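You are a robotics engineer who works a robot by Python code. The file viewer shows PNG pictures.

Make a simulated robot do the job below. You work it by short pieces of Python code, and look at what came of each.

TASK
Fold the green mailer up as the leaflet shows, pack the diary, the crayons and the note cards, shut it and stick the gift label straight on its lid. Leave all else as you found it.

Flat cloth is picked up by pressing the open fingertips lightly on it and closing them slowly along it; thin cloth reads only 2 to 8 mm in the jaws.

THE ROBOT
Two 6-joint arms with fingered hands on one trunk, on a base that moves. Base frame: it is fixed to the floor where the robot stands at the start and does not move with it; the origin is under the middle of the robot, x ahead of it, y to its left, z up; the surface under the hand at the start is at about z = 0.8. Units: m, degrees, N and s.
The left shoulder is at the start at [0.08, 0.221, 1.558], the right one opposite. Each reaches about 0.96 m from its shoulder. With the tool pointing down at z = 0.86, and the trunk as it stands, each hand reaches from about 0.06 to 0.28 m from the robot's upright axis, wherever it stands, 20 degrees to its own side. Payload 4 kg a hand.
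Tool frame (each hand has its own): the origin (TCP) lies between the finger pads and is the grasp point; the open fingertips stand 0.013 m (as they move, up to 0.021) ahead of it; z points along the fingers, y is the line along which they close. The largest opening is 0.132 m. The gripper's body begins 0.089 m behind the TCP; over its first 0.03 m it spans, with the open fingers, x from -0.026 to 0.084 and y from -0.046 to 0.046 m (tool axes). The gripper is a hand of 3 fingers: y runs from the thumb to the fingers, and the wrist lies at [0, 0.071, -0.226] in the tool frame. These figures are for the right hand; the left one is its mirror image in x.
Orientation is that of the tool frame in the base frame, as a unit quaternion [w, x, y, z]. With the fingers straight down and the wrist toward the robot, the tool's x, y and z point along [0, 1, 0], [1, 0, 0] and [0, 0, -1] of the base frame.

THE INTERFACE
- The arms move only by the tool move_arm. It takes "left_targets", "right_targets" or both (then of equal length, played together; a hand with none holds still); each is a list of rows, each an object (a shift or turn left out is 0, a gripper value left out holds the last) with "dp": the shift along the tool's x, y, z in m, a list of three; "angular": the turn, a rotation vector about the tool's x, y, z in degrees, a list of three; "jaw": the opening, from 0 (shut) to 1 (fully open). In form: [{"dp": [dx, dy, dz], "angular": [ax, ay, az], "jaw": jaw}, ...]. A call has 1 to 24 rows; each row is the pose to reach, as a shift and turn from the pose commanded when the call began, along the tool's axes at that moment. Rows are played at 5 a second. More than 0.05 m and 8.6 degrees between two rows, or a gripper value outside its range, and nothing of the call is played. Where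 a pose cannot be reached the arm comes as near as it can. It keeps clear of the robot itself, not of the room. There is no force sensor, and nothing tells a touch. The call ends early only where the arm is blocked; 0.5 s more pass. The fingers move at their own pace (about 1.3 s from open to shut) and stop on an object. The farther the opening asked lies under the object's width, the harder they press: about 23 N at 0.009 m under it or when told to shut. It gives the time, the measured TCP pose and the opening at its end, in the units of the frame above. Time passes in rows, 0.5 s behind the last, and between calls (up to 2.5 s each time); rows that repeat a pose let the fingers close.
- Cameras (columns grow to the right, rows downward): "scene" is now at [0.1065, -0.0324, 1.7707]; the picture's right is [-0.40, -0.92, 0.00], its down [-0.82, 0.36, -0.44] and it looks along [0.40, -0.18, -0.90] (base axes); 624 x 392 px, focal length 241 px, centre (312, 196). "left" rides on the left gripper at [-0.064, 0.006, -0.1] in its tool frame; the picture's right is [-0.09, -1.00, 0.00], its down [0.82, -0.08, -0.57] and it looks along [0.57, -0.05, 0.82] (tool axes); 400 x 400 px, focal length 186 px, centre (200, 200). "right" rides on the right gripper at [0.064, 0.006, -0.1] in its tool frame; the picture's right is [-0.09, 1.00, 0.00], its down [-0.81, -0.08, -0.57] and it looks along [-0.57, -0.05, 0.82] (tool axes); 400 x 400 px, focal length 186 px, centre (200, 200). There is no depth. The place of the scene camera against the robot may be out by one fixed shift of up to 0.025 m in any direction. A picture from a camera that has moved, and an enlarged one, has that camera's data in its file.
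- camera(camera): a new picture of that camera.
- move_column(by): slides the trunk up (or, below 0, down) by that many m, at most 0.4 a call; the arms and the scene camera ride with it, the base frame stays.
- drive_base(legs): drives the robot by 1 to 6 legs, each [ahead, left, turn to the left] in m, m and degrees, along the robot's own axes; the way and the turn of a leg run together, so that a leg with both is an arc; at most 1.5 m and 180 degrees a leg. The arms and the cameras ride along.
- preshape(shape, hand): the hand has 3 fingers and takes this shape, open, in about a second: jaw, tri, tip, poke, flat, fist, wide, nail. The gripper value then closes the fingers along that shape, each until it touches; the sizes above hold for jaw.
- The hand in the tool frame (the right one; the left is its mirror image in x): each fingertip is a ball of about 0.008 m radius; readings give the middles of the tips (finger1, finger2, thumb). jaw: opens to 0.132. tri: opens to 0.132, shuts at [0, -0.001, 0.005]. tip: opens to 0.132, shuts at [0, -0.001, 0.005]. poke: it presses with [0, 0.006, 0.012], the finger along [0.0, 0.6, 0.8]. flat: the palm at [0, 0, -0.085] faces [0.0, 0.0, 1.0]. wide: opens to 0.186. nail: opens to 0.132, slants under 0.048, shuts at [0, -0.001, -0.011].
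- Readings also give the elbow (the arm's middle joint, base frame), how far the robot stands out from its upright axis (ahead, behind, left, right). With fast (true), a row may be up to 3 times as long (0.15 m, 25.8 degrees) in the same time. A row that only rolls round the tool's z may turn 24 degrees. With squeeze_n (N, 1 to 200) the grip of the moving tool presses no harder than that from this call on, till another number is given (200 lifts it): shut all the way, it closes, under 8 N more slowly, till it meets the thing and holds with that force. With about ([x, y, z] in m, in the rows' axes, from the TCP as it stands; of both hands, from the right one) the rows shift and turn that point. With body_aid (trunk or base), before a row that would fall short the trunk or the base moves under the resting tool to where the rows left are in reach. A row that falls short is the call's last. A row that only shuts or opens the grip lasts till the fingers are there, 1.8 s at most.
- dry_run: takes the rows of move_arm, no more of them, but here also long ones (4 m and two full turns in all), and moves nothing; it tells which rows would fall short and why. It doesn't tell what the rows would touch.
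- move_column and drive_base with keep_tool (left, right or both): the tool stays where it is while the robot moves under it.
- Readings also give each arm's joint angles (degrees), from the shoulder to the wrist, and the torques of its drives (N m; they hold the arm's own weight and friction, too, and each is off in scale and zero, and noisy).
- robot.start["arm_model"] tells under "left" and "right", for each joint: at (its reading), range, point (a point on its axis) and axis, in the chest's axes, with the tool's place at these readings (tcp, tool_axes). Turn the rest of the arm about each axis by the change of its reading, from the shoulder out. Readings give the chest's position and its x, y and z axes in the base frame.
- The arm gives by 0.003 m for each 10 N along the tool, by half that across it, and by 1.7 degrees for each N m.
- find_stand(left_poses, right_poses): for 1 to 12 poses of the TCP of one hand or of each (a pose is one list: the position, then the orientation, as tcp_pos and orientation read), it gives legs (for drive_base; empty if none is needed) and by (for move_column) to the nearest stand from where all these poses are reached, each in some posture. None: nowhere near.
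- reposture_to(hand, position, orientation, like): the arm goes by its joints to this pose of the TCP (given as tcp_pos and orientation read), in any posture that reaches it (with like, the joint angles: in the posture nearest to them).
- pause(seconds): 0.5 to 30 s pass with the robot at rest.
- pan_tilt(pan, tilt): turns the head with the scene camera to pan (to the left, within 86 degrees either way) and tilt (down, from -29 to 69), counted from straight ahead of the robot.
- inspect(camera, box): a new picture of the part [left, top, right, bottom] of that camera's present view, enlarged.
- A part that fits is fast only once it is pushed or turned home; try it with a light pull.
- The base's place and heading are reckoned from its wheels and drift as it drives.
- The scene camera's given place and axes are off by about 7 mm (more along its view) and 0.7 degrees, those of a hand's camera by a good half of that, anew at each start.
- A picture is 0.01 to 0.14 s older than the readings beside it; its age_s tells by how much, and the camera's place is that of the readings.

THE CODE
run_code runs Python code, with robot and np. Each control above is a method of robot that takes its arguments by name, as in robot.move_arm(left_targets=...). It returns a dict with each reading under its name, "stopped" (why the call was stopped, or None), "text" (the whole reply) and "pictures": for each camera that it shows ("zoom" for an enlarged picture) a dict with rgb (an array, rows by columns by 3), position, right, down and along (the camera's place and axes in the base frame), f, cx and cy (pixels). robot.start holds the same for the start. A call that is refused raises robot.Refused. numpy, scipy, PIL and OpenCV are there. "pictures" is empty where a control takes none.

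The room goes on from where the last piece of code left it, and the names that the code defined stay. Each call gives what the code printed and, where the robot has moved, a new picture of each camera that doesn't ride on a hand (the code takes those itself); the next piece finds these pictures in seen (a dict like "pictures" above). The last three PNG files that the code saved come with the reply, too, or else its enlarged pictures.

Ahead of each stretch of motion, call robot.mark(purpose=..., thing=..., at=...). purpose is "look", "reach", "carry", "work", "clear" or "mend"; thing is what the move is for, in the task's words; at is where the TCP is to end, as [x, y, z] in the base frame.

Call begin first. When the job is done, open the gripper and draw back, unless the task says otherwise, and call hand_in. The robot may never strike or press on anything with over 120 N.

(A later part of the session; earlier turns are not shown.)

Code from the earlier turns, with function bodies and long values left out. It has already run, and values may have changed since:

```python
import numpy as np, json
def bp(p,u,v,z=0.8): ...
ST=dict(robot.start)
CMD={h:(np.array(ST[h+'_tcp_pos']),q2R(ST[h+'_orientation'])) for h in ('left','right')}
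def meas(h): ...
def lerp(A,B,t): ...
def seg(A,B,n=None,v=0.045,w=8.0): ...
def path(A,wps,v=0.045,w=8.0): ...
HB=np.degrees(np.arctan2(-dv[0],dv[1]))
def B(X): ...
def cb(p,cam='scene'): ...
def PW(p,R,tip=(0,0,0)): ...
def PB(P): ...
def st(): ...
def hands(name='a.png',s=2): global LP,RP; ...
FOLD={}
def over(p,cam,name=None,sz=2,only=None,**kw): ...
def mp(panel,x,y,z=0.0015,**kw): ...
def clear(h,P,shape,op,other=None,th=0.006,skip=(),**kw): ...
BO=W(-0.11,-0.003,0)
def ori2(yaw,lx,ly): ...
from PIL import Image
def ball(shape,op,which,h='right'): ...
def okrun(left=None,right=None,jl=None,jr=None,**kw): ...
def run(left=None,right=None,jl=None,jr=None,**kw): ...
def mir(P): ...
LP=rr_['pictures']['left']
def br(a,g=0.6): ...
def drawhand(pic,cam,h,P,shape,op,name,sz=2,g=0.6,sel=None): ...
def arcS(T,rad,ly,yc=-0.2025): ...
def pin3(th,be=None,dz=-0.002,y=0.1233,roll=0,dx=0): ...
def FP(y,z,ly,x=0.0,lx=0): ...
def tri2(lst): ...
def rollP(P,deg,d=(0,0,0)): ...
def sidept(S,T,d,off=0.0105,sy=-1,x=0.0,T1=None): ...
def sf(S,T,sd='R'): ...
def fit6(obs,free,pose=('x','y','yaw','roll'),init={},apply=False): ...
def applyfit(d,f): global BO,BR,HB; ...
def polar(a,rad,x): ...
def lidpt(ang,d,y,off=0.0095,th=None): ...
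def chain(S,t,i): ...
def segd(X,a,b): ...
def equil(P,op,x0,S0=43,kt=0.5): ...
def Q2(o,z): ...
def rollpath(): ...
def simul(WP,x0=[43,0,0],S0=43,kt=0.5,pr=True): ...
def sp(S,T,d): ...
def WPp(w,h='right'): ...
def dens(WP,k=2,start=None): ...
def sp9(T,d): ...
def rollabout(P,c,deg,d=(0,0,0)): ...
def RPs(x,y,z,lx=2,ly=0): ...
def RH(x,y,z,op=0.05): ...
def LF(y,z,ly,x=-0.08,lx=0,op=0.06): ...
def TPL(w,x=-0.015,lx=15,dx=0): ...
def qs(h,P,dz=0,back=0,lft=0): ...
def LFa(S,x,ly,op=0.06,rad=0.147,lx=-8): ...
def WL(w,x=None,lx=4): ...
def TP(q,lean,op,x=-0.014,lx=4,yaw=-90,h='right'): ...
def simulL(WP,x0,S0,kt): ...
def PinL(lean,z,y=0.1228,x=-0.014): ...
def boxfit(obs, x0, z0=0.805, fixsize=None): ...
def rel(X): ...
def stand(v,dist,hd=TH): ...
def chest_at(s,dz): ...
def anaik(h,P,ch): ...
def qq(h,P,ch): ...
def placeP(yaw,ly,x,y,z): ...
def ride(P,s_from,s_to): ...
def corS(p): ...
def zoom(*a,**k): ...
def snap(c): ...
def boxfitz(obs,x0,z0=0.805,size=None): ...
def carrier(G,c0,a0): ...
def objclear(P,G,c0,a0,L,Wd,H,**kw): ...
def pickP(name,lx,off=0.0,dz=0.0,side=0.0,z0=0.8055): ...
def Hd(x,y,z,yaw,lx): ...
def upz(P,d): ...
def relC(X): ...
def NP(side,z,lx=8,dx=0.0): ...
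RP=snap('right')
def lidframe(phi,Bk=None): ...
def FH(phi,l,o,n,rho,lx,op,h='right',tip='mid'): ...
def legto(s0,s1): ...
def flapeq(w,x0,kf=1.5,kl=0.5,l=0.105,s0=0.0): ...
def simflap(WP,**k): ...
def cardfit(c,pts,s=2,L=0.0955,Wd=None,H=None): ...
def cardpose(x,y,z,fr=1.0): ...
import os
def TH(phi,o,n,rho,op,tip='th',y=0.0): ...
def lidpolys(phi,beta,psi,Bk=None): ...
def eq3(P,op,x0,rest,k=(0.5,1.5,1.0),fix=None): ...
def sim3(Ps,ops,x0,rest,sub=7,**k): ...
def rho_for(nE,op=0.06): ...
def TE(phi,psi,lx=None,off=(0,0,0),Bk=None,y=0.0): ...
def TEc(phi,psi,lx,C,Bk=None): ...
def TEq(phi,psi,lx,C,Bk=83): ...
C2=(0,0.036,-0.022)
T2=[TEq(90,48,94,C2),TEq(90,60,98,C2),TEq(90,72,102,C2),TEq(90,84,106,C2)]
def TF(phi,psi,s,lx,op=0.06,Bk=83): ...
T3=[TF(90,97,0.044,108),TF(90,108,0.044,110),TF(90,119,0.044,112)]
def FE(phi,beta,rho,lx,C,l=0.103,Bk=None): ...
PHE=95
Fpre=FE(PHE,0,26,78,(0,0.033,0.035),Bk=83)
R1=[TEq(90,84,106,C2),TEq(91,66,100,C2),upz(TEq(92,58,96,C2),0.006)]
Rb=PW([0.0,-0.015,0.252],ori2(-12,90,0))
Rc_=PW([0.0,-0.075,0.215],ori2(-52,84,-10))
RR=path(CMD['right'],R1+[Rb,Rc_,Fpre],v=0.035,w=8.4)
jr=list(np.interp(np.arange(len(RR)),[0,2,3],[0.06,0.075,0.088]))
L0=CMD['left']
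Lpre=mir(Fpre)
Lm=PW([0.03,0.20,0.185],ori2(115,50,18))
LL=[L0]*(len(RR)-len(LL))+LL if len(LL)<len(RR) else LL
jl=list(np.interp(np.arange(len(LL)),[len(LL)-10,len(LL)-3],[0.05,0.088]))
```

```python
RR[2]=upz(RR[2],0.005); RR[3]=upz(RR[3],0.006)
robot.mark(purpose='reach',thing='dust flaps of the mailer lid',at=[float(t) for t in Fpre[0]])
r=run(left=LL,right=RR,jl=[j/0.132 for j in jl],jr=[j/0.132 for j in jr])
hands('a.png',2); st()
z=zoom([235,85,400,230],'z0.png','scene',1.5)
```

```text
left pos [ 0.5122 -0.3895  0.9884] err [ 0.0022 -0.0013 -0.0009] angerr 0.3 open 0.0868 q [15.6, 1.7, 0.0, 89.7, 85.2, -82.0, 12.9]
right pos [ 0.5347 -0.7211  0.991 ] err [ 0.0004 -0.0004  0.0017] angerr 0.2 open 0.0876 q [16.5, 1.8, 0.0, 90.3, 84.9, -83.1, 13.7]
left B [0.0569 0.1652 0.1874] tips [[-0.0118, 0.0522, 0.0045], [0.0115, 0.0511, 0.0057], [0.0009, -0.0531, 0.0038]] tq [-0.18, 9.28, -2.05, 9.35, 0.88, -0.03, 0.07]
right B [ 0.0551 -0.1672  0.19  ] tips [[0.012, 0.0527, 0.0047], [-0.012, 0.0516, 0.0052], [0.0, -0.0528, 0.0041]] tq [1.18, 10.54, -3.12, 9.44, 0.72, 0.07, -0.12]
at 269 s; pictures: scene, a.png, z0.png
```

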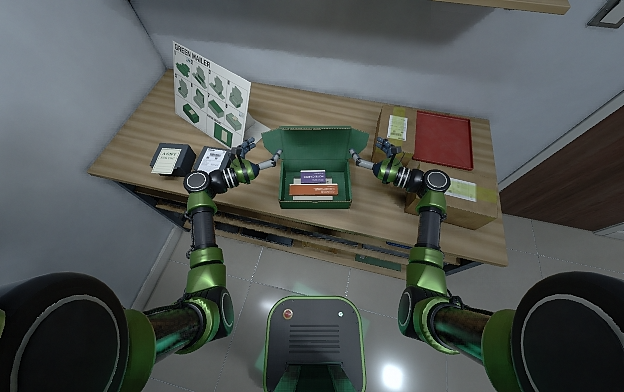

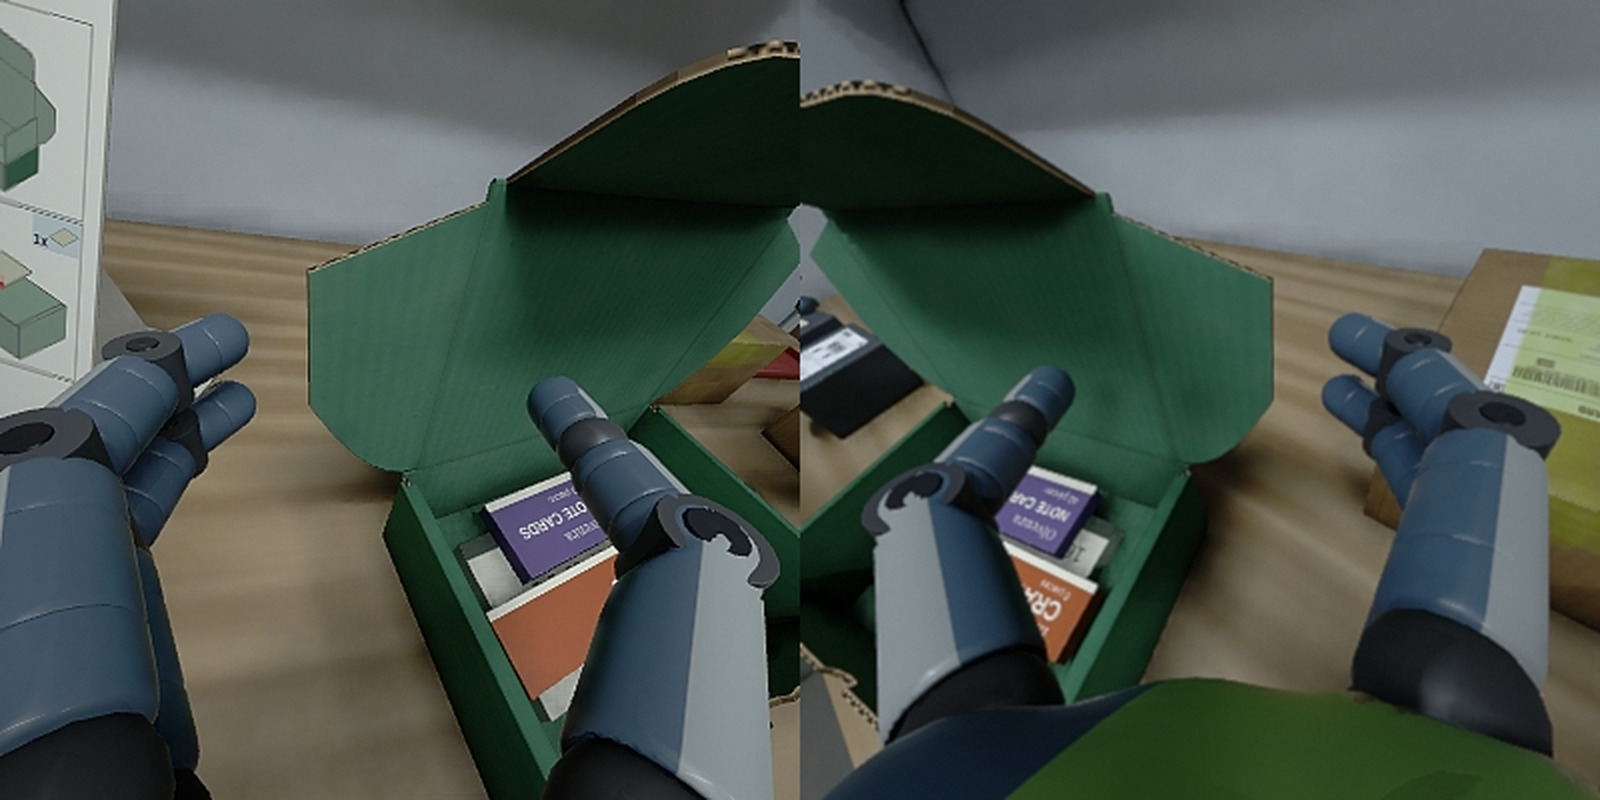

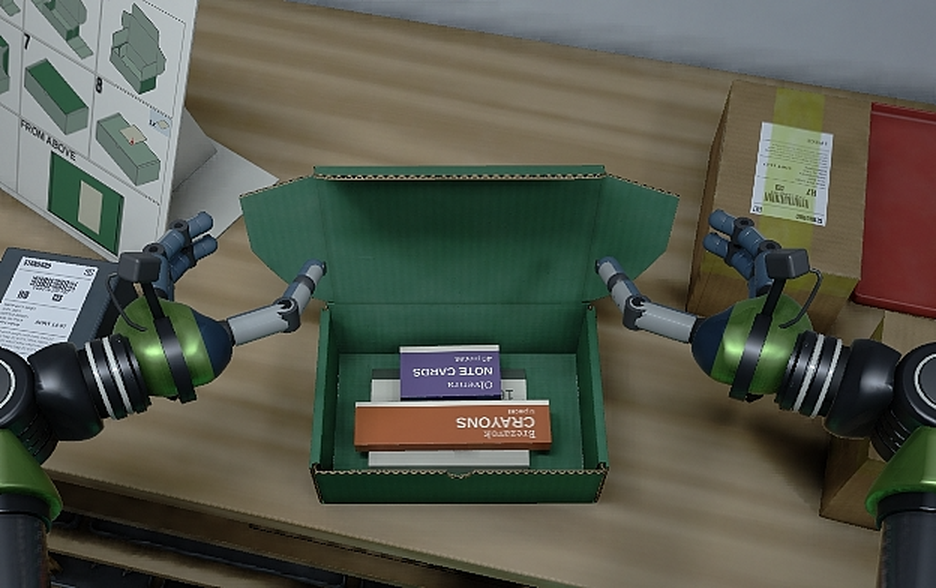

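```python
obs=[(z,'scene',1.5,[('lid',.3167,.1145,315,167),('lid',.3167,-.1145,603,167),('dL',.288,.181,240,196),('dR',.288,-.181,679,197),('front',-.1567,.1233,311,470),('front',-.1567,-.1233,608,470),('base',-.0815,.1233,320,502),('base',-.0815,-.1233,598,502),('tuck',.3865,0,459,177)]),
 (LP,'left',2,[('dL',.288,.181,309,272),('dL',.226,.181,310,405),('lid',.3167,.1145,497,181),('back',.1567,.1233,404,478),('back',.1567,-.1233,655,408)]),
 (RP,'right',2,[('dR',.288,-.181,471,281),('dR',.226,-.181,473,398),('lid',.3167,-.1145,305,195),('back',.1567,-.1233,391,470),('back',.1567,.1233,150,405)])]
d,f=fit6(obs,['Bk','lid','tuck','F','dL','dR'],pose=('x','y','yaw'),init={'tuck':55,'lid':2})
applyfit(d,f)
a1=over(LP,'left','l.png',2); a2=over(RP,'right','r.png',2)
Image.fromarray(np.hstack([np.array(Image.open('l.png')),np.array(Image.open('r.png'))])).save('o.png')
print(BO,HB,180-FOLD['Bk']-FOLD['lid'])
```

```text
{'x': 1.1, 'y': 1.3, 'yaw': -0.1} {'Bk': 89.3, 'lid': -7.0, 'tuck': 55.6, 'F': 86.5, 'dL': -2.3, 'dR': 0.0}
[0.3, 2.3, -0.9, 2.0, -0.7, 0.1, -0.6, 0.6, 2.2, 0.1, -4.6, 0.1, 3.6, 0.1, -6.4, 0.1, 0.3, 0.0, -0.7, -2.5, 0.0, 1.0, -0.6, 0.1, 2.1, 1.2, 0.7, -1.1, 1.5, -2.9, 0.8, 2.2, 2.0, -0.6, -2.2, -1.0, 0.6, -5.2]
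[ 0.4686 -0.557   0.801 ] 4.096318902816859 97.77443996878087
at 269 s; pictures: l.png, r.png, o.png
```

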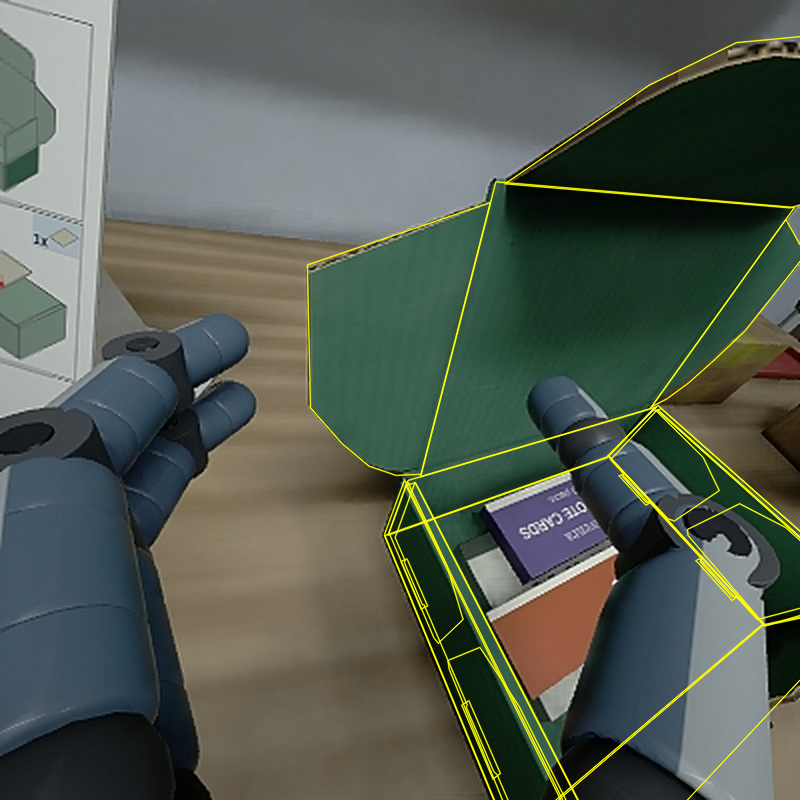

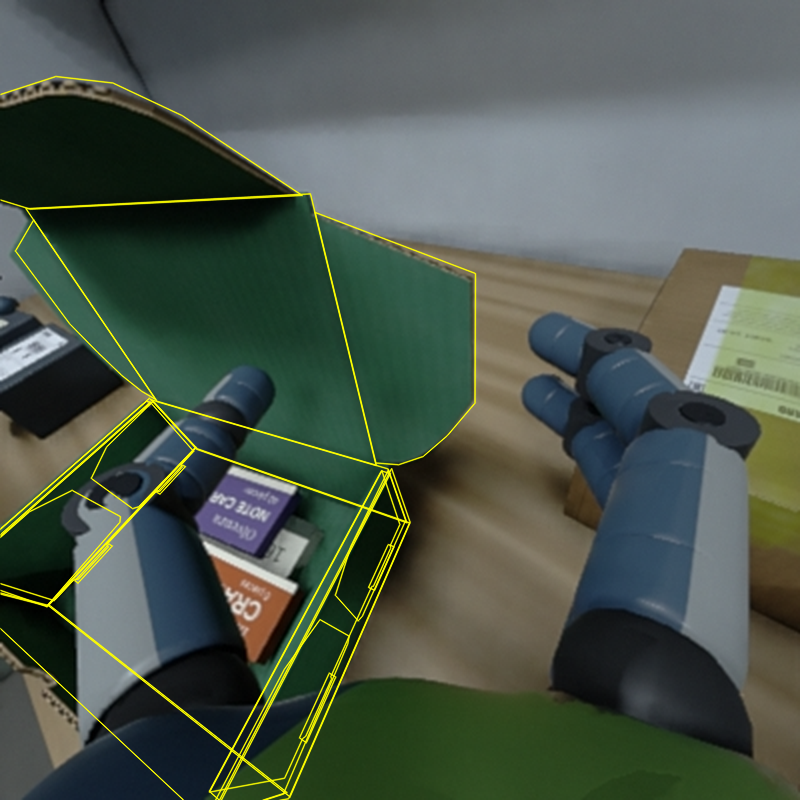

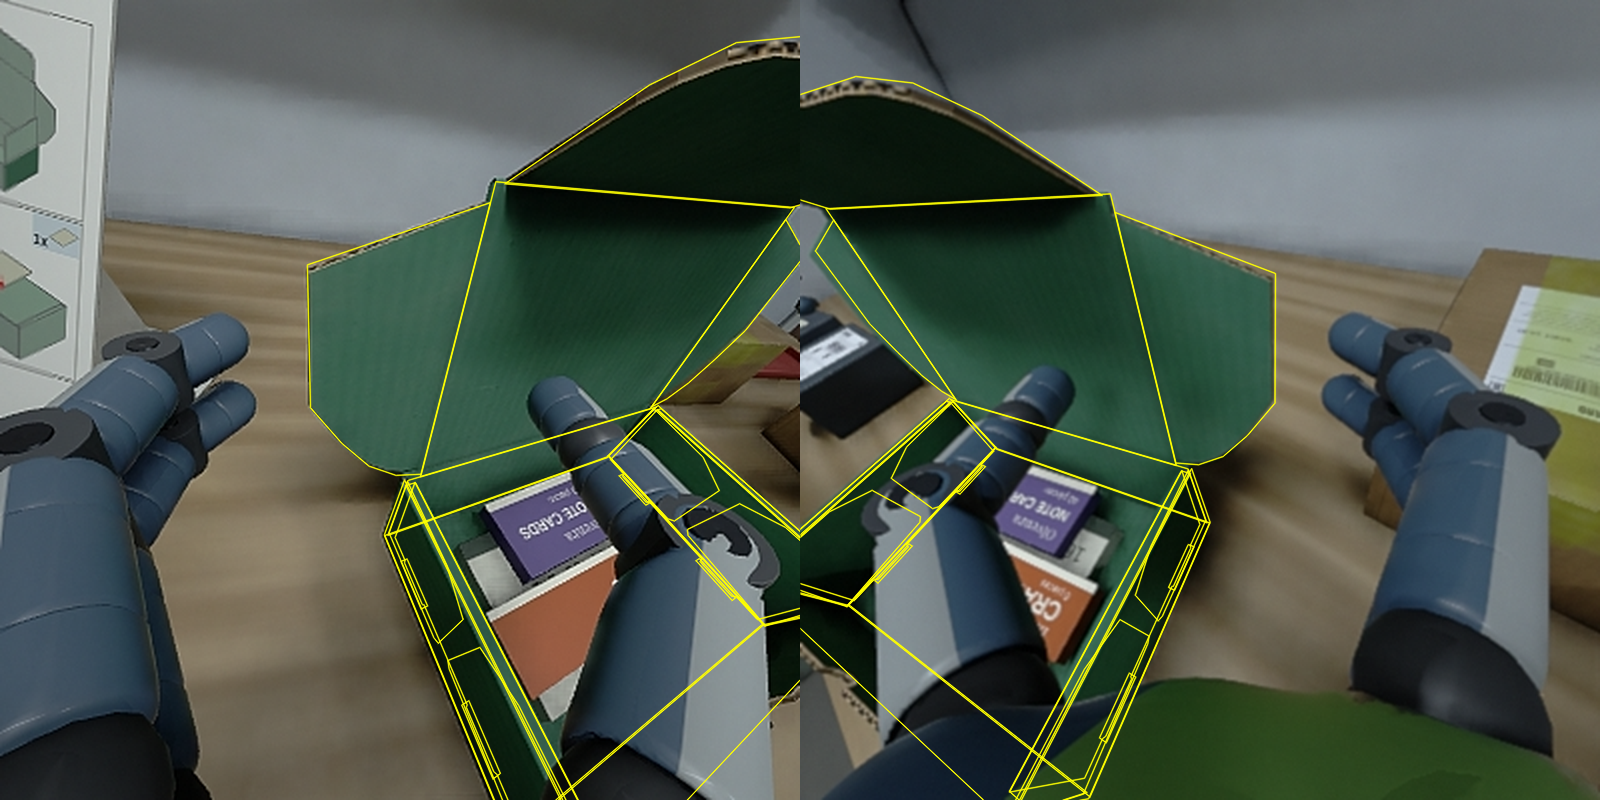

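```python
FOLD.update(dL=0,dR=0)
PH1=180-FOLD['Bk']-FOLD['lid']
Fin=FE(PH1,0,26,78,(0,0.041,-0.023))
CF=(0,0.042,-0.021)
FS=[FE(94.5,4,22,78,(0,0.043,-0.022)),FE(93,15,13,78,CF),FE(93,24,7,78,CF),FE(93,34,1.5,78,CF),FE(92,45,-3.7,77,CF)]
def FT(phi,beta,d,rho,lx,op=0.06,l=0.103,Bk=None):
    H,u,nn=lidframe(phi,Bk); b=np.radians(beta); ey=np.array([0,1.,0]); dv=-ey*np.cos(b)+nn*np.sin(b); on=-ey*np.sin(b)-nn*np.cos(b)
    return PW(H+l*u-0.1145*ey+d*dv+0.0105*on,ori2(-90,lx,-rho),ball('jaw',op,'ff'))
def chk(P,op,phi,beta,opl=None,**kw):
    k=dict(lid=180-FOLD['Bk']-phi,dL=beta,dR=beta,**kw)
    print(np.round(PB(P)[0],4),qs('right',P),clear('right',P,'jaw',op,other=('left',mir(P),'jaw',op),th=0.008,**k),clear('left',mir(P),'jaw',op,th=0.0,**k))
chk(lerp(Fpre,Fin,0.5),0.088,PH1,0); chk(Fin,0.088,PH1,0)
for P,(ph,b) in zip(FS,[(94.5,4),(93,15),(93,24),(93,34),(92,45)]): chk(P,0.06,ph,b)
for a in [(91,58,-7.5,74),(90,70,-8.5,71)]: chk(FE(*a,CF),0.06,a[0],a[1])
for a in [(89,82,0.039,-7,68),(88,96,0.039,-4,65)]: chk(FT(*a),0.06,a[0],a[1])
```

```text
[ 0.0764 -0.151   0.1832] [5, 85, -80, 12] ['dR-f2tip 7'] []
[ 0.099  -0.1341  0.1782] [8, 80, -77, 11] ['lid-thtip 7', 'dR-f2mid 4', 'dR-f2dist 5', 'dR-f1mid 5'] []
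[ 0.0901 -0.1327  0.1788] [5, 85, -71, 12] ['lid-thtip 1', 'dR-f2mid -6', 'dR-f2dist -5', 'dR-f1mid -3'] ['dL-f2mid -6', 'dL-f2dist -5', 'dL-f1mid -3']
[ 0.0814 -0.1331  0.1782] [0, 92, -59, 15] ['lid-thtip 1', 'dR-f2mid -5', 'dR-f2dist -4', 'dR-f1mid -3'] ['dL-f2mid -5', 'dL-f2dist -4', 'dL-f1mid -3']
[ 0.0762 -0.131   0.1777] [-3, 95, -50, 18] ['lid-thtip 2', 'dR-f2mid -5', 'dR-f2dist -4', 'dR-f1mid -3'] ['dL-f2mid -5', 'dL-f2dist -4', 'dL-f1mid -3']
[ 0.0702 -0.1271  0.1774] [-5, 97, -41, 22] ['lid-thtip 5', 'dR-f2mid -5', 'dR-f2dist -4', 'dR-f1mid -3'] ['dL-f2mid -5', 'dL-f2dist -4', 'dL-f1mid -3']
[ 0.0621 -0.121   0.1759] [-7, 100, -32, 30] ['lid-thtip 8', 'dR-f2mid -4', 'dR-f2dist -3', 'dR-f1mid -3'] ['dL-f2mid -4', 'dL-f2dist -3', 'dL-f1mid -3']
[ 0.0531 -0.1108  0.1734] [-8, 102, -28, 47] ['dR-f2mid -4', 'dR-f2dist -3', 'dR-f1mid -3'] ['dL-f2mid -4', 'dL-f2dist -3', 'dL-f1mid -3']
[ 0.0455 -0.0988  0.1709] [-8, 104, -28, 60] ['dR-f2mid -4', 'dR-f1mid -3', 'dR-f2dist -3'] ['dL-f2mid -4', 'dL-f1mid -3', 'dL-f2dist -3']
[ 0.0432 -0.092   0.1792] [-7, 106, -34, 65] ['dR-f2tip 2', 'dR-f1tip 3', 'dR-f2dist 3', 'HAND thprox-thprox 36'] []
[ 0.0369 -0.0826  0.1792] [-7, 108, -39, 65] ['dR-f1tip 2', 'dR-f2tip 3', 'dR-f1dist 5', 'HAND thprox-thprox 22'] []
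at 269 s; pictures: none, as the robot has not moved
```

```python
robot.mark(purpose='reach',thing='dust flaps of the mailer lid',at=[float(t) for t in Fin[0]])
rr=seg(CMD['right'],Fin,3); ll=seg(CMD['left'],mir(Fin),3)
r=run(left=ll,right=rr,jl=0.088/0.132,jr=0.088/0.132)
hands('a.png',2); st()
```

```text
left pos [ 0.5564 -0.4167  0.9815] err [-0.0014 -0.0005  0.0023] angerr 0.4 open 0.0868 q [10.0, 7.5, 0.0, 81.4, 85.6, -76.2, 10.8]
right pos [ 0.5778 -0.6845  0.9796] err [ 0.0009 -0.0008  0.0004] angerr 0.1 open 0.0876 q [10.4, 7.8, 0.0, 81.3, 85.3, -76.7, 11.1]
left B [0.0976 0.1337 0.1805] tips [[-0.0118, 0.0522, 0.0045], [0.0115, 0.0511, 0.0057], [0.0009, -0.0531, 0.0038]] tq [-1.26, 12.03, -1.45, 9.09, 0.84, 0.01, 0.1]
right B [ 0.0998 -0.135   0.1786] tips [[0.012, 0.0527, 0.0047], [-0.012, 0.0516, 0.0052], [0.0, -0.0528, 0.0041]] tq [1.5, 13.63, -2.7, 9.12, 0.58, -0.14, -0.1]
at 270 s; pictures: scene, a.png
```

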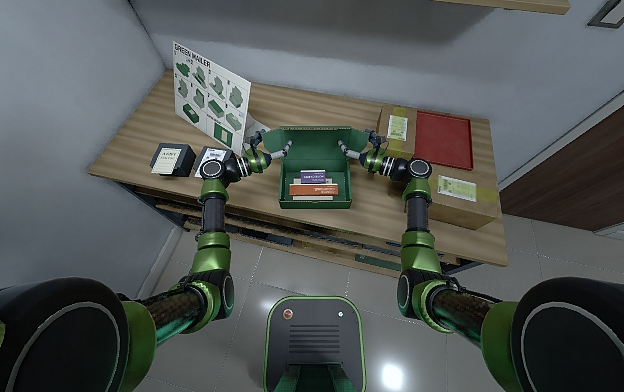

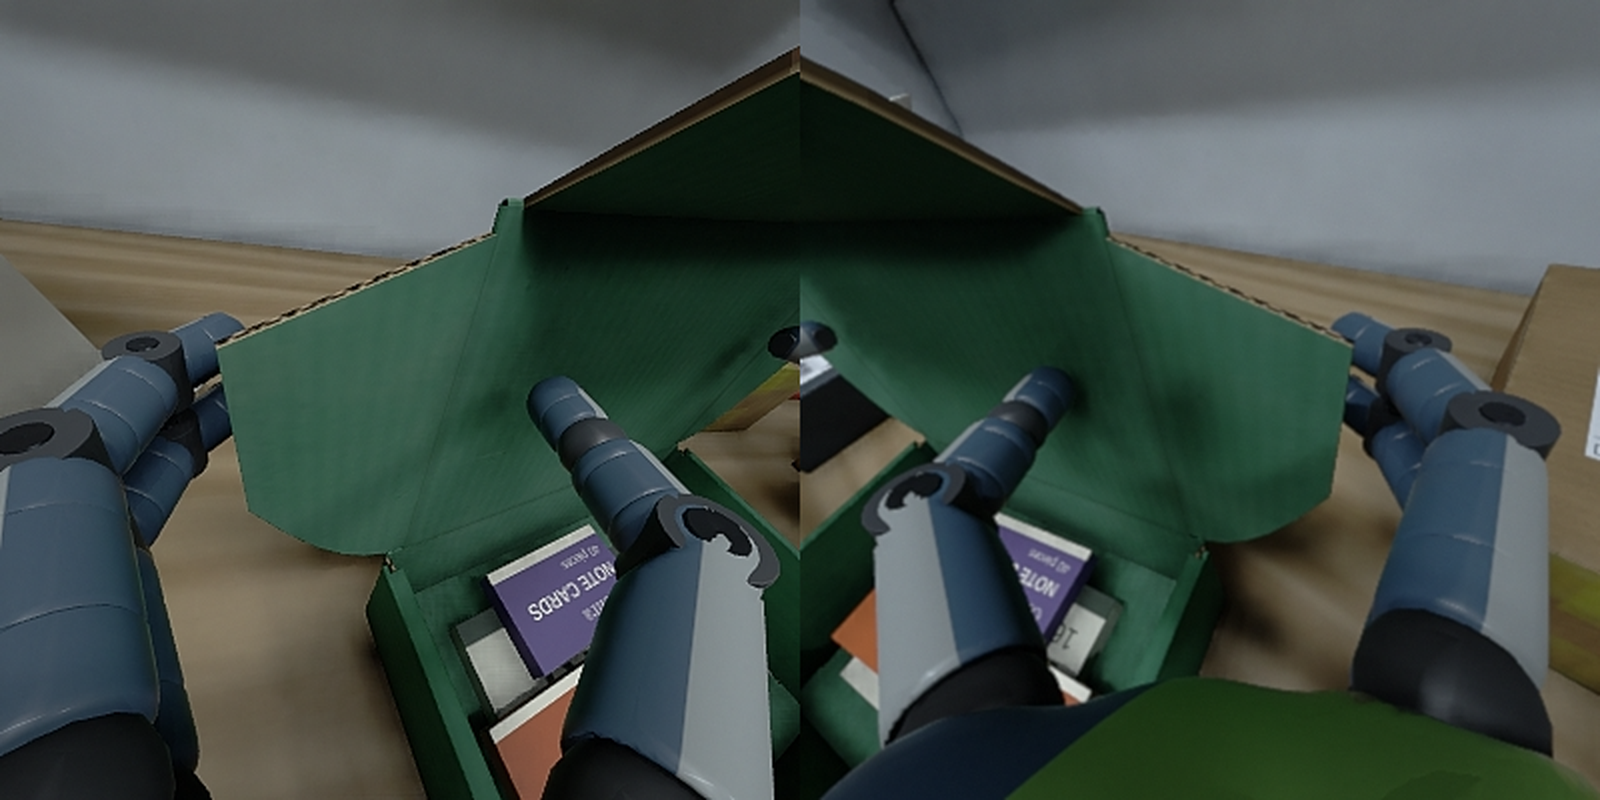

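```python
rr=[lerp(Fin,FS[0],0.4),FS[0]]+path(FS[0],FS[1:],w=7.0)
jj=[0.068,0.06]+[0.06]*(len(rr)-2)
robot.mark(purpose='work',thing='dust flaps of the mailer lid',at=[float(t) for t in rr[-1][0]])
r=run(left=[mir(P) for P in rr],right=rr,jl=[j/0.132 for j in jj],jr=[j/0.132 for j in jj])
hands('a.png',2); st()
z=zoom([235,85,400,230],'z0.png','scene',1.5)
```

```text
left pos [ 0.5197 -0.429   0.9787] err [-0.0022  0.0029  0.0018] angerr 0.2 open 0.0441 q [-7.3, -7.4, 0.0, 100.4, 65.6, -32.6, 30.2]
right pos [ 0.5391 -0.6727  0.9788] err [-0.0001  0.0005  0.0019] angerr 0.3 open 0.0635 q [-7.4, -7.4, 0.0, 100.5, 65.1, -32.3, 30.9]
left B [0.0601 0.124  0.1777] tips [[-0.0121, 0.0311, 0.0033], [0.0125, 0.0325, 0.0033], [0.0007, -0.0213, 0.001]] tq [-3.01, 6.91, -1.19, 9.53, 0.62, -0.32, 0.08]
right B [ 0.0621 -0.1204  0.1778] tips [[0.0124, 0.0417, 0.0047], [-0.0122, 0.0413, 0.0045], [-0.0002, -0.0386, 0.0037]] tq [-0.59, 8.21, -2.94, 9.99, 0.2, -0.13, -0.14]
at 273 s; pictures: scene, a.png, z0.png
```

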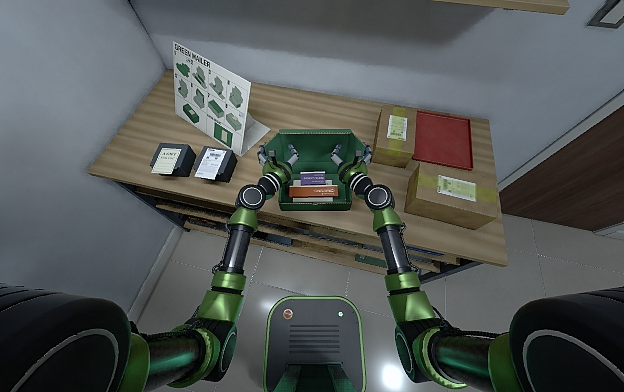

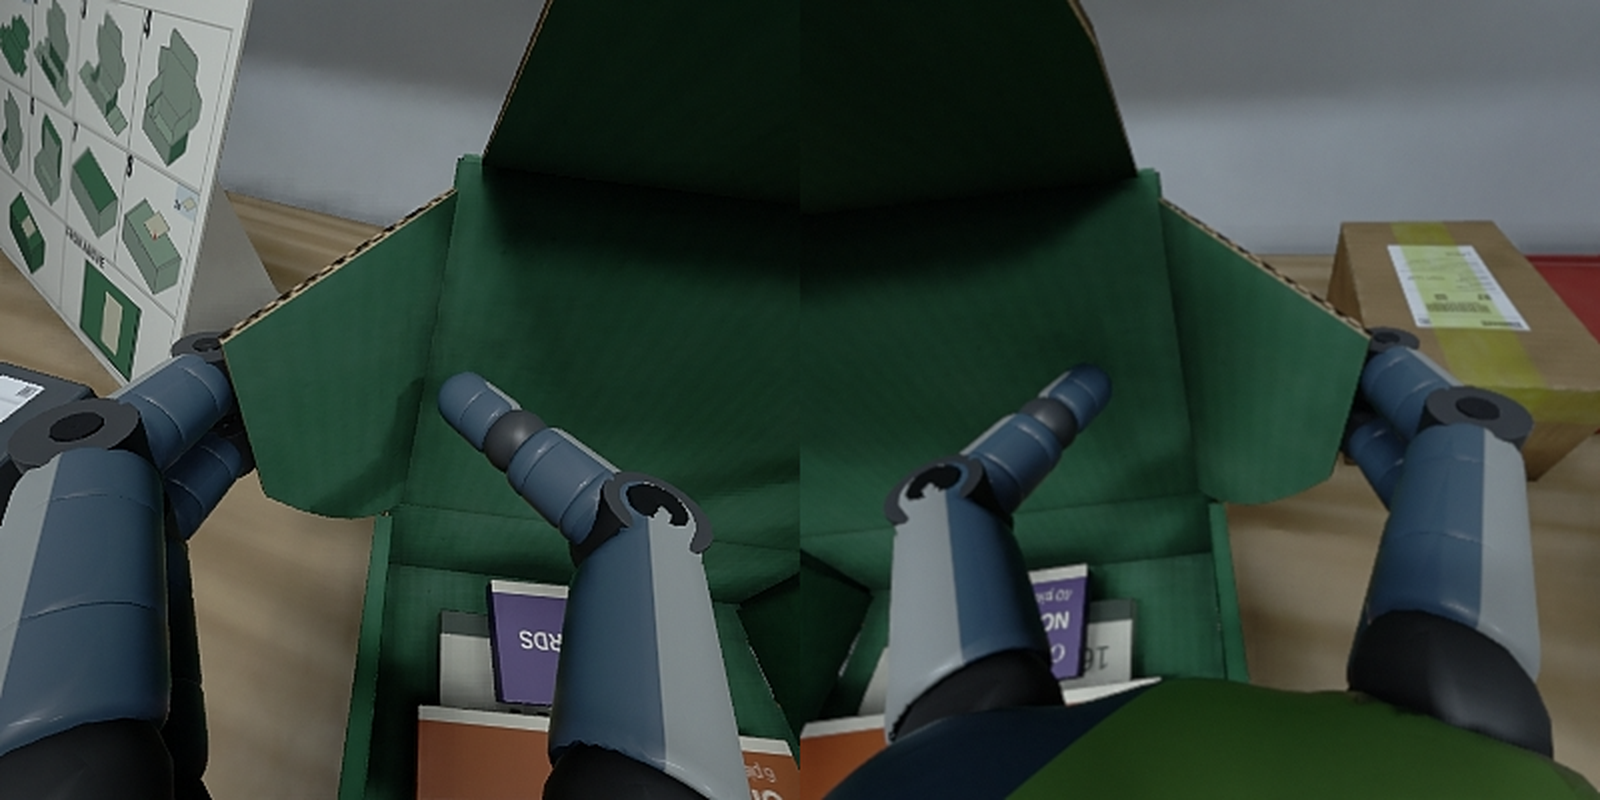

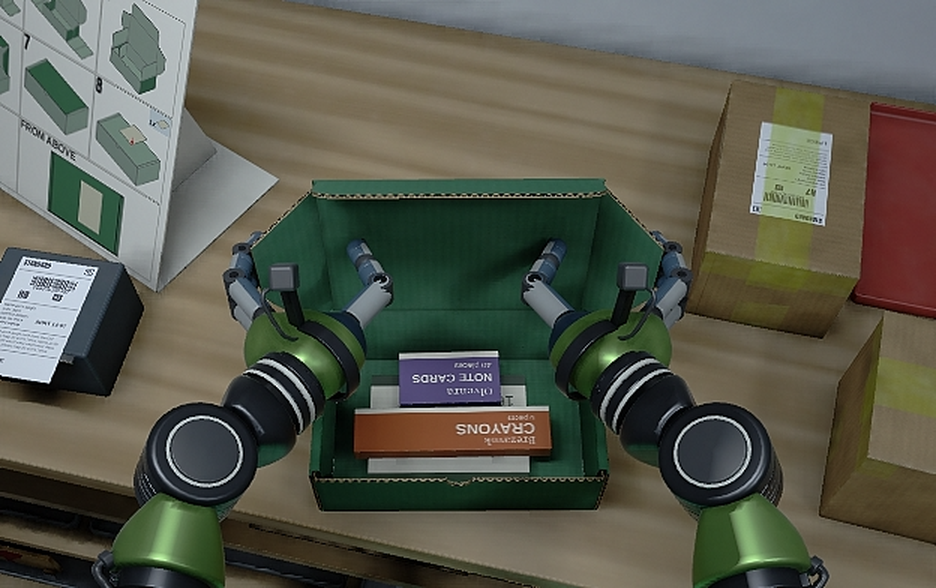

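```python
obs=[(z,'scene',1.5,[('lid',.3167,.1145,312,181),('lid',.3167,-.1145,605,179),('front',-.1567,.1233,310,479),('front',-.1567,-.1233,609,478),('base',-.0815,.1233,320,510),('base',-.0815,-.1233,598,509)]),
 (LP,'left',2,[('dL',.288,.181,224,342),('dL',.226,.181,266,497),('lid',.3167,.1145,459,157),('back',.1567,.1233,380,518)]),
 (RP,'right',2,[('dR',.288,-.181,569,339),('dR',.226,-.181,532,478),('lid',.3167,-.1145,357,171),('back',.1567,-.1233,422,505)])]
d,f=fit6(obs,['Bk','lid','F','dL','dR'],pose=('x','y','yaw'),init={'dL':45,'dR':45})
applyfit(d,f)
def ov2():
    over(LP,'left','l.png',2); over(RP,'right','r.png',2)
    Image.fromarray(np.hstack([np.array(Image.open('l.png')),np.array(Image.open('r.png'))])).save('o.png')
    os.remove('l.png'); os.remove('r.png')
ov2()
print(BO,HB,180-FOLD['Bk']-FOLD['lid'])
for h,n in (('left','dL'),('right','dR')):
    pm,Rm=PB(meas(h)); print(h,Rm.T@(mp(n,0.1567+0.103,0.181*(1 if h=='left' else -1))-pm))
```

```text
{'x': -8.0, 'y': -0.9, 'yaw': 0.1} {'Bk': 92.6, 'lid': -10.9, 'F': 86.1, 'dL': 46.5, 'dR': 45.0}
[2.8, -0.6, -1.2, 0.4, 3.5, -0.1, -4.0, 0.4, 4.1, -0.2, -5.0, 0.4, -0.9, -1.5, -0.8, 4.9, 0.3, 0.6, 2.0, -0.4, 0.2, -4.2, 0.2, 2.2, 0.2, 0.4, -2.2, -1.4]
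[ 0.4607 -0.5585  0.801 ] 4.173170645697028 98.30659815470833
left [-0.002   0.0365 -0.0222]
right [ 0.0017  0.0431 -0.0219]
at 273 s; pictures: o.png
```

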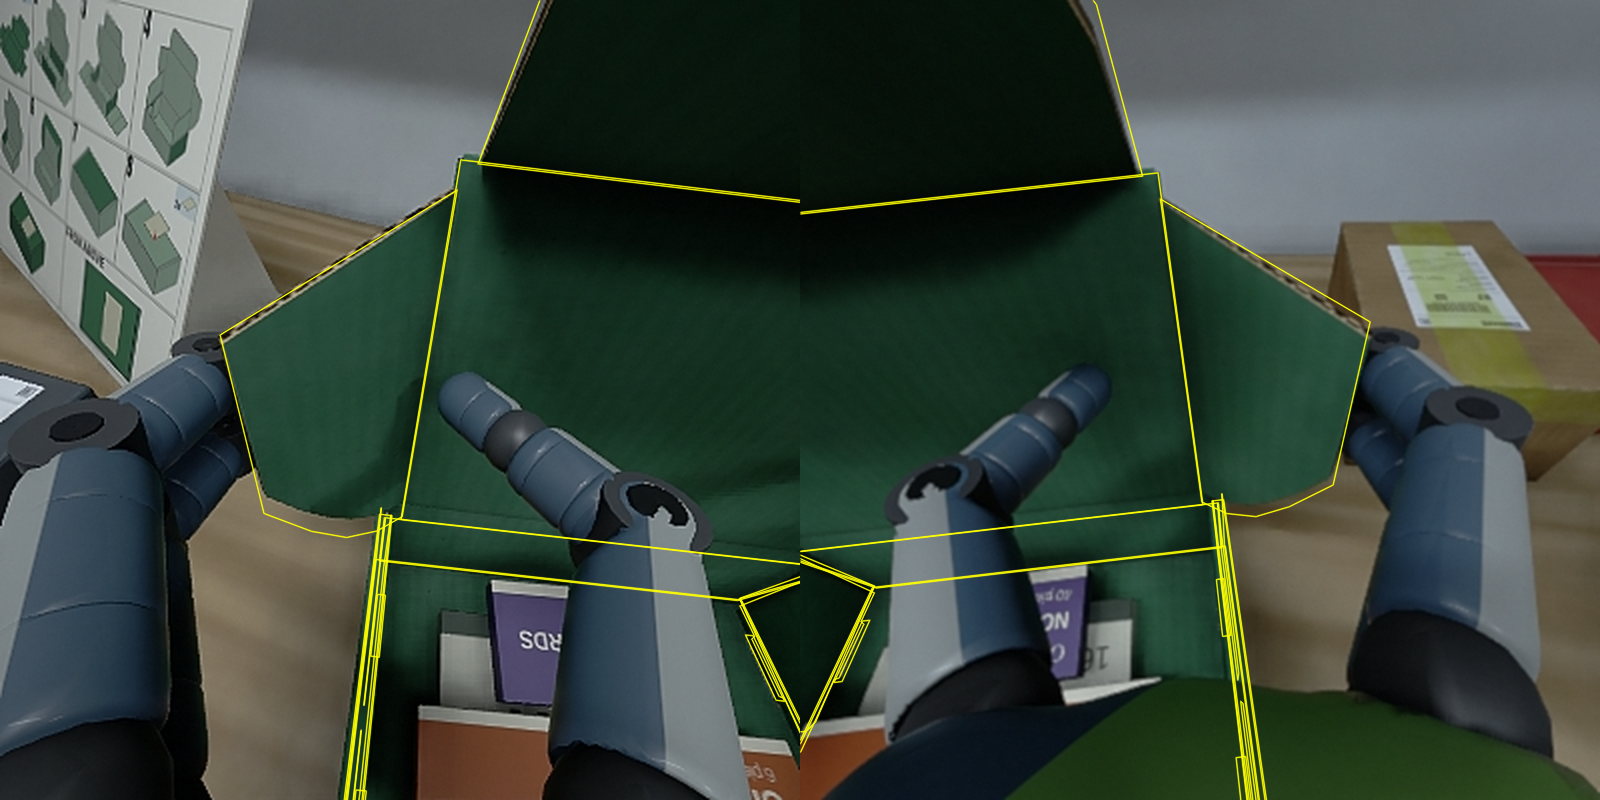

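```python
PH2=98.0; FOLD.update(Bk=92.0,lid=180-92-PH2)
CF2=(0,0.0435,-0.022)
F2=[FE(PH2,57,-6.5,77,CF2),FE(PH2,69,-7,77,CF2),FT(PH2,81,0.039,-5,74,op=0.064),FT(PH2,90,0.039,-2,68,op=0.064)]
for P,b in zip(F2,(57,69,81,90)): chk(P,0.064,PH2,b)
print(np.round(PB(CMD['right'])[0],4))
robot.mark(purpose='work',thing='dust flaps of the mailer lid',at=[float(t) for t in F2[-1][0]])
r=run(left=[mir(P) for P in F2],right=F2,jl=0.064/0.132,jr=0.064/0.132)
hands('a.png',2); st()
z=zoom([235,85,400,230],'z0.png','scene',1.5)
```

```text
[ 0.0641 -0.11    0.1804] [-8, 101, -27, 37] ['dR-f2mid -4', 'dR-f2dist -3', 'dR-f1mid -3'] ['dL-f2mid -4', 'dL-f2dist -3', 'dL-f1mid -3']
[ 0.0582 -0.0978  0.1812] [-8, 101, -25, 41] ['dR-f2mid -4', 'dR-f1mid -3', 'dR-f2dist -3'] ['dL-f2mid -4', 'dL-f1mid -3', 'dL-f2dist -3']
[ 0.0553 -0.0907  0.1842] [-8, 104, -30, 48] ['dR-f2tip 2', 'dR-f1tip 3', 'dR-f2mid 3', 'HAND thprox-thprox 36'] []
[ 0.0513 -0.0848  0.1854] [-7, 107, -39, 56] ['dR-f1tip 2', 'dR-f2tip 2', 'dR-f2dist 5', 'HAND thprox-thprox 29'] []
[ 0.0699 -0.1202  0.1759]
left pos [ 0.5055 -0.4692  0.9878] err [-0.0001  0.0009  0.0014] angerr 0.2 open 0.0642 q [-13.0, -7.6, 0.0, 107.7, 44.8, -38.1, 57.2]
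right pos [ 0.5154 -0.6374  0.988 ] err [-0.0026  0.002   0.0016] angerr 0.2 open 0.0646 q [-12.7, -7.9, 0.0, 108.2, 45.0, -38.7, 57.1]
left B [0.0512 0.0858 0.1868] tips [[-0.0119, 0.0408, 0.0044], [0.0125, 0.041, 0.0049], [-0.0006, -0.0409, 0.0036]] tq [-2.25, 7.63, -1.19, 10.81, 0.46, 0.38, -0.06]
right B [ 0.0488 -0.0827  0.187 ] tips [[0.0118, 0.0411, 0.0046], [-0.0113, 0.0403, 0.0056], [0.0011, -0.0405, 0.0039]] tq [-0.04, 9.15, -3.06, 9.61, 0.4, 0.32, -0.18]
at 274 s; pictures: scene, a.png, z0.png
```

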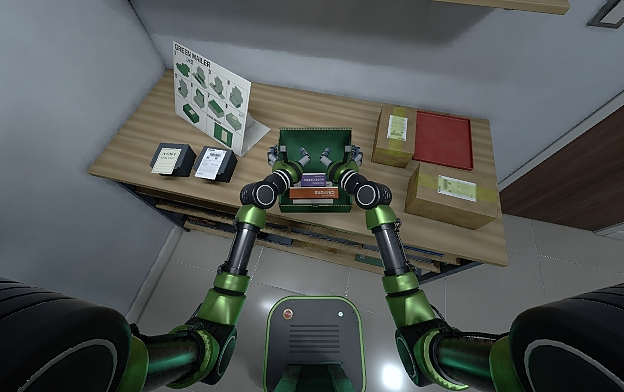

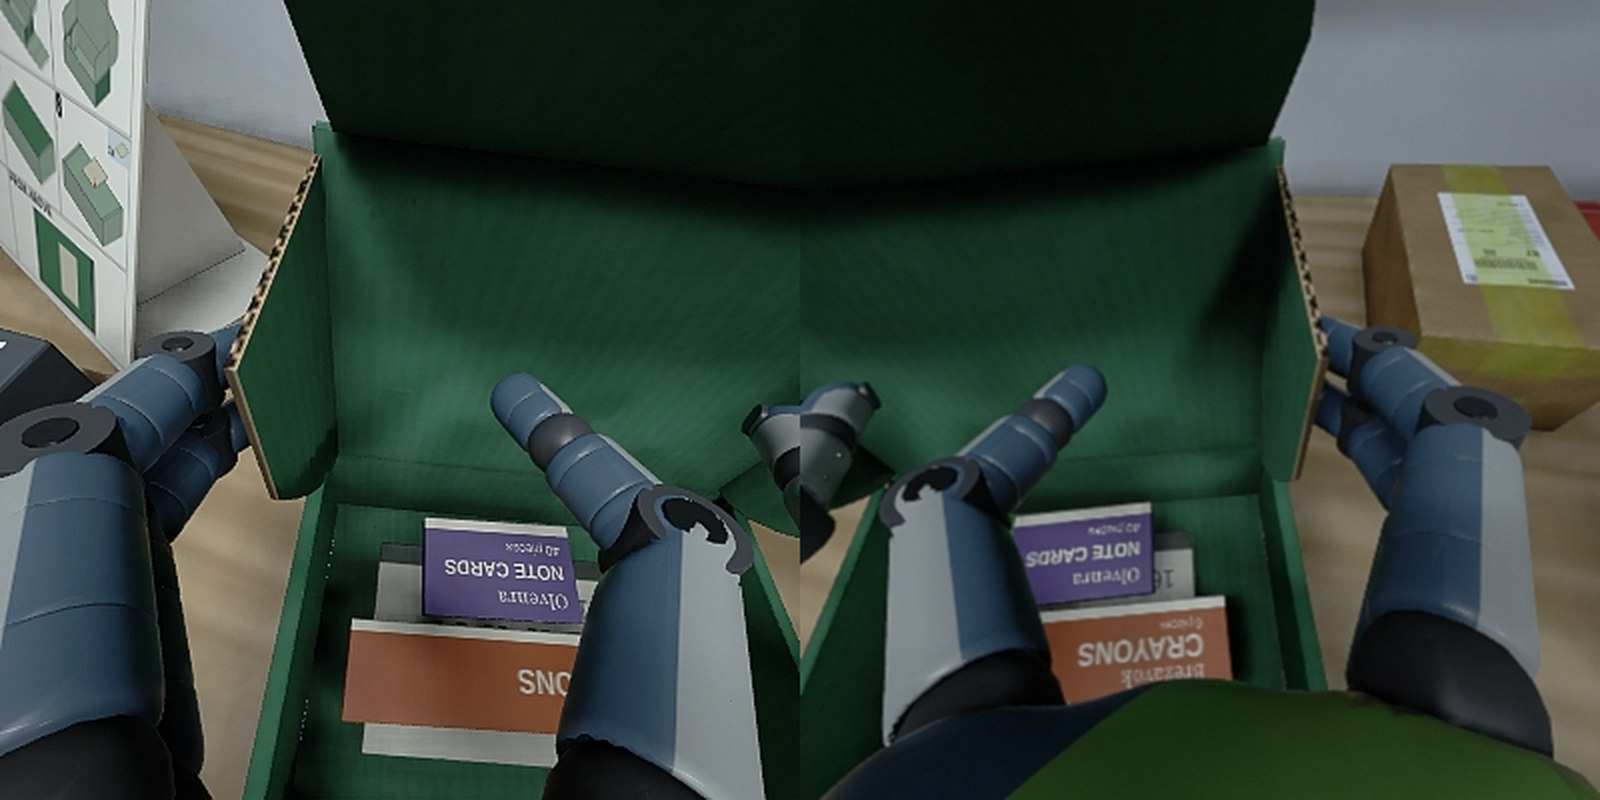

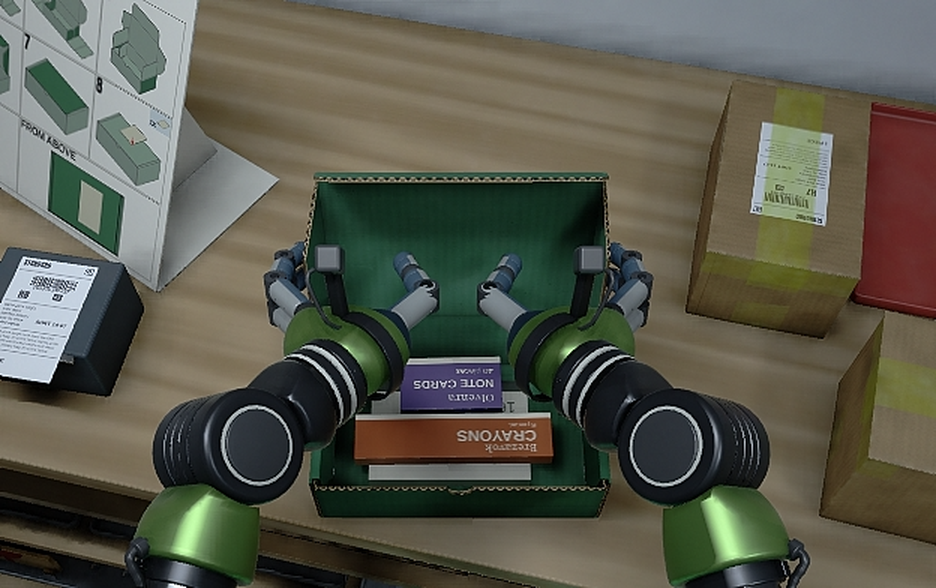

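```python
obs=[(z,'scene',1.5,[('lid',.3167,.1145,315,174),('lid',.3167,-.1145,607,174),('front',-.1567,.1233,310,486),('front',-.1567,-.1233,610,486),('base',-.0815,.1233,320,516),('base',-.0815,-.1233,599,517)]),
 (LP,'left',2,[('dL',.288,.181,231,368),('dL',.226,.181,274,497),('lid',.3167,.1145,316,125),('back',.1567,.1145,336,459)]),
 (RP,'right',2,[('dR',.288,-.181,521,353),('dR',.226,-.181,495,479),('lid',.3167,-.1145,482,142),('back',.1567,-.1145,460,447)])]
d,f=fit6(obs,['Bk','lid','F','dL','dR'],pose=('x','y','yaw'),init={'dL':85,'dR':85})
applyfit(d,f); ov2()
print(BO,HB,180-FOLD['Bk']-FOLD['lid'])
def tipsB(h):
    P=meas(h); return [B(P[0]+P[1]@np.array(t)) for t in ST[h+'_fingertips']]
def tiplid():
    H,u,nn=lidframe(180-FOLD['Bk']-FOLD['lid'])
    for h in ('left','right'): print(h,[np.round([(X-H)@u,(X-H)@nn,X[1]],4).tolist() for X in tipsB(h)])
tiplid()
c=cb(z,'scene')
print('table edge',[np.round(bp(c,u_/1.5,v_/1.5,0.0),3) for u_,v_ in [(20,478),(300,523),(600,572)]])
```

```text
{'x': -6.7, 'y': -0.0, 'yaw': -0.0} {'Bk': 87.8, 'lid': -8.0, 'F': 86.0, 'dL': 81.9, 'dR': 89.5}
[1.0, 2.1, -3.1, 1.6, 3.2, 0.3, -4.1, -0.0, 3.8, 0.7, -5.3, -0.5, -0.1, -2.4, 0.3, 0.3, 1.8, 2.3, 2.0, -1.0, 0.0, -0.9, -0.1, 0.3, -1.3, 2.1, -0.7, -0.1]
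[ 0.454 -0.559  0.801] 4.17072326569779 100.18760978724004
left [[0.1148, 0.0402, 0.1267], [0.0909, 0.0447, 0.127], [0.1032, 0.0406, 0.045]]
right [[0.1145, 0.0423, -0.1239], [0.0917, 0.046, -0.1232], [0.1034, 0.0426, -0.0423]]
table edge [array([-0.041,  0.411,  0.   ]), array([-0.087,  0.145,  0.   ]), array([-0.135, -0.126,  0.   ])]
at 274 s; pictures: o.png
```

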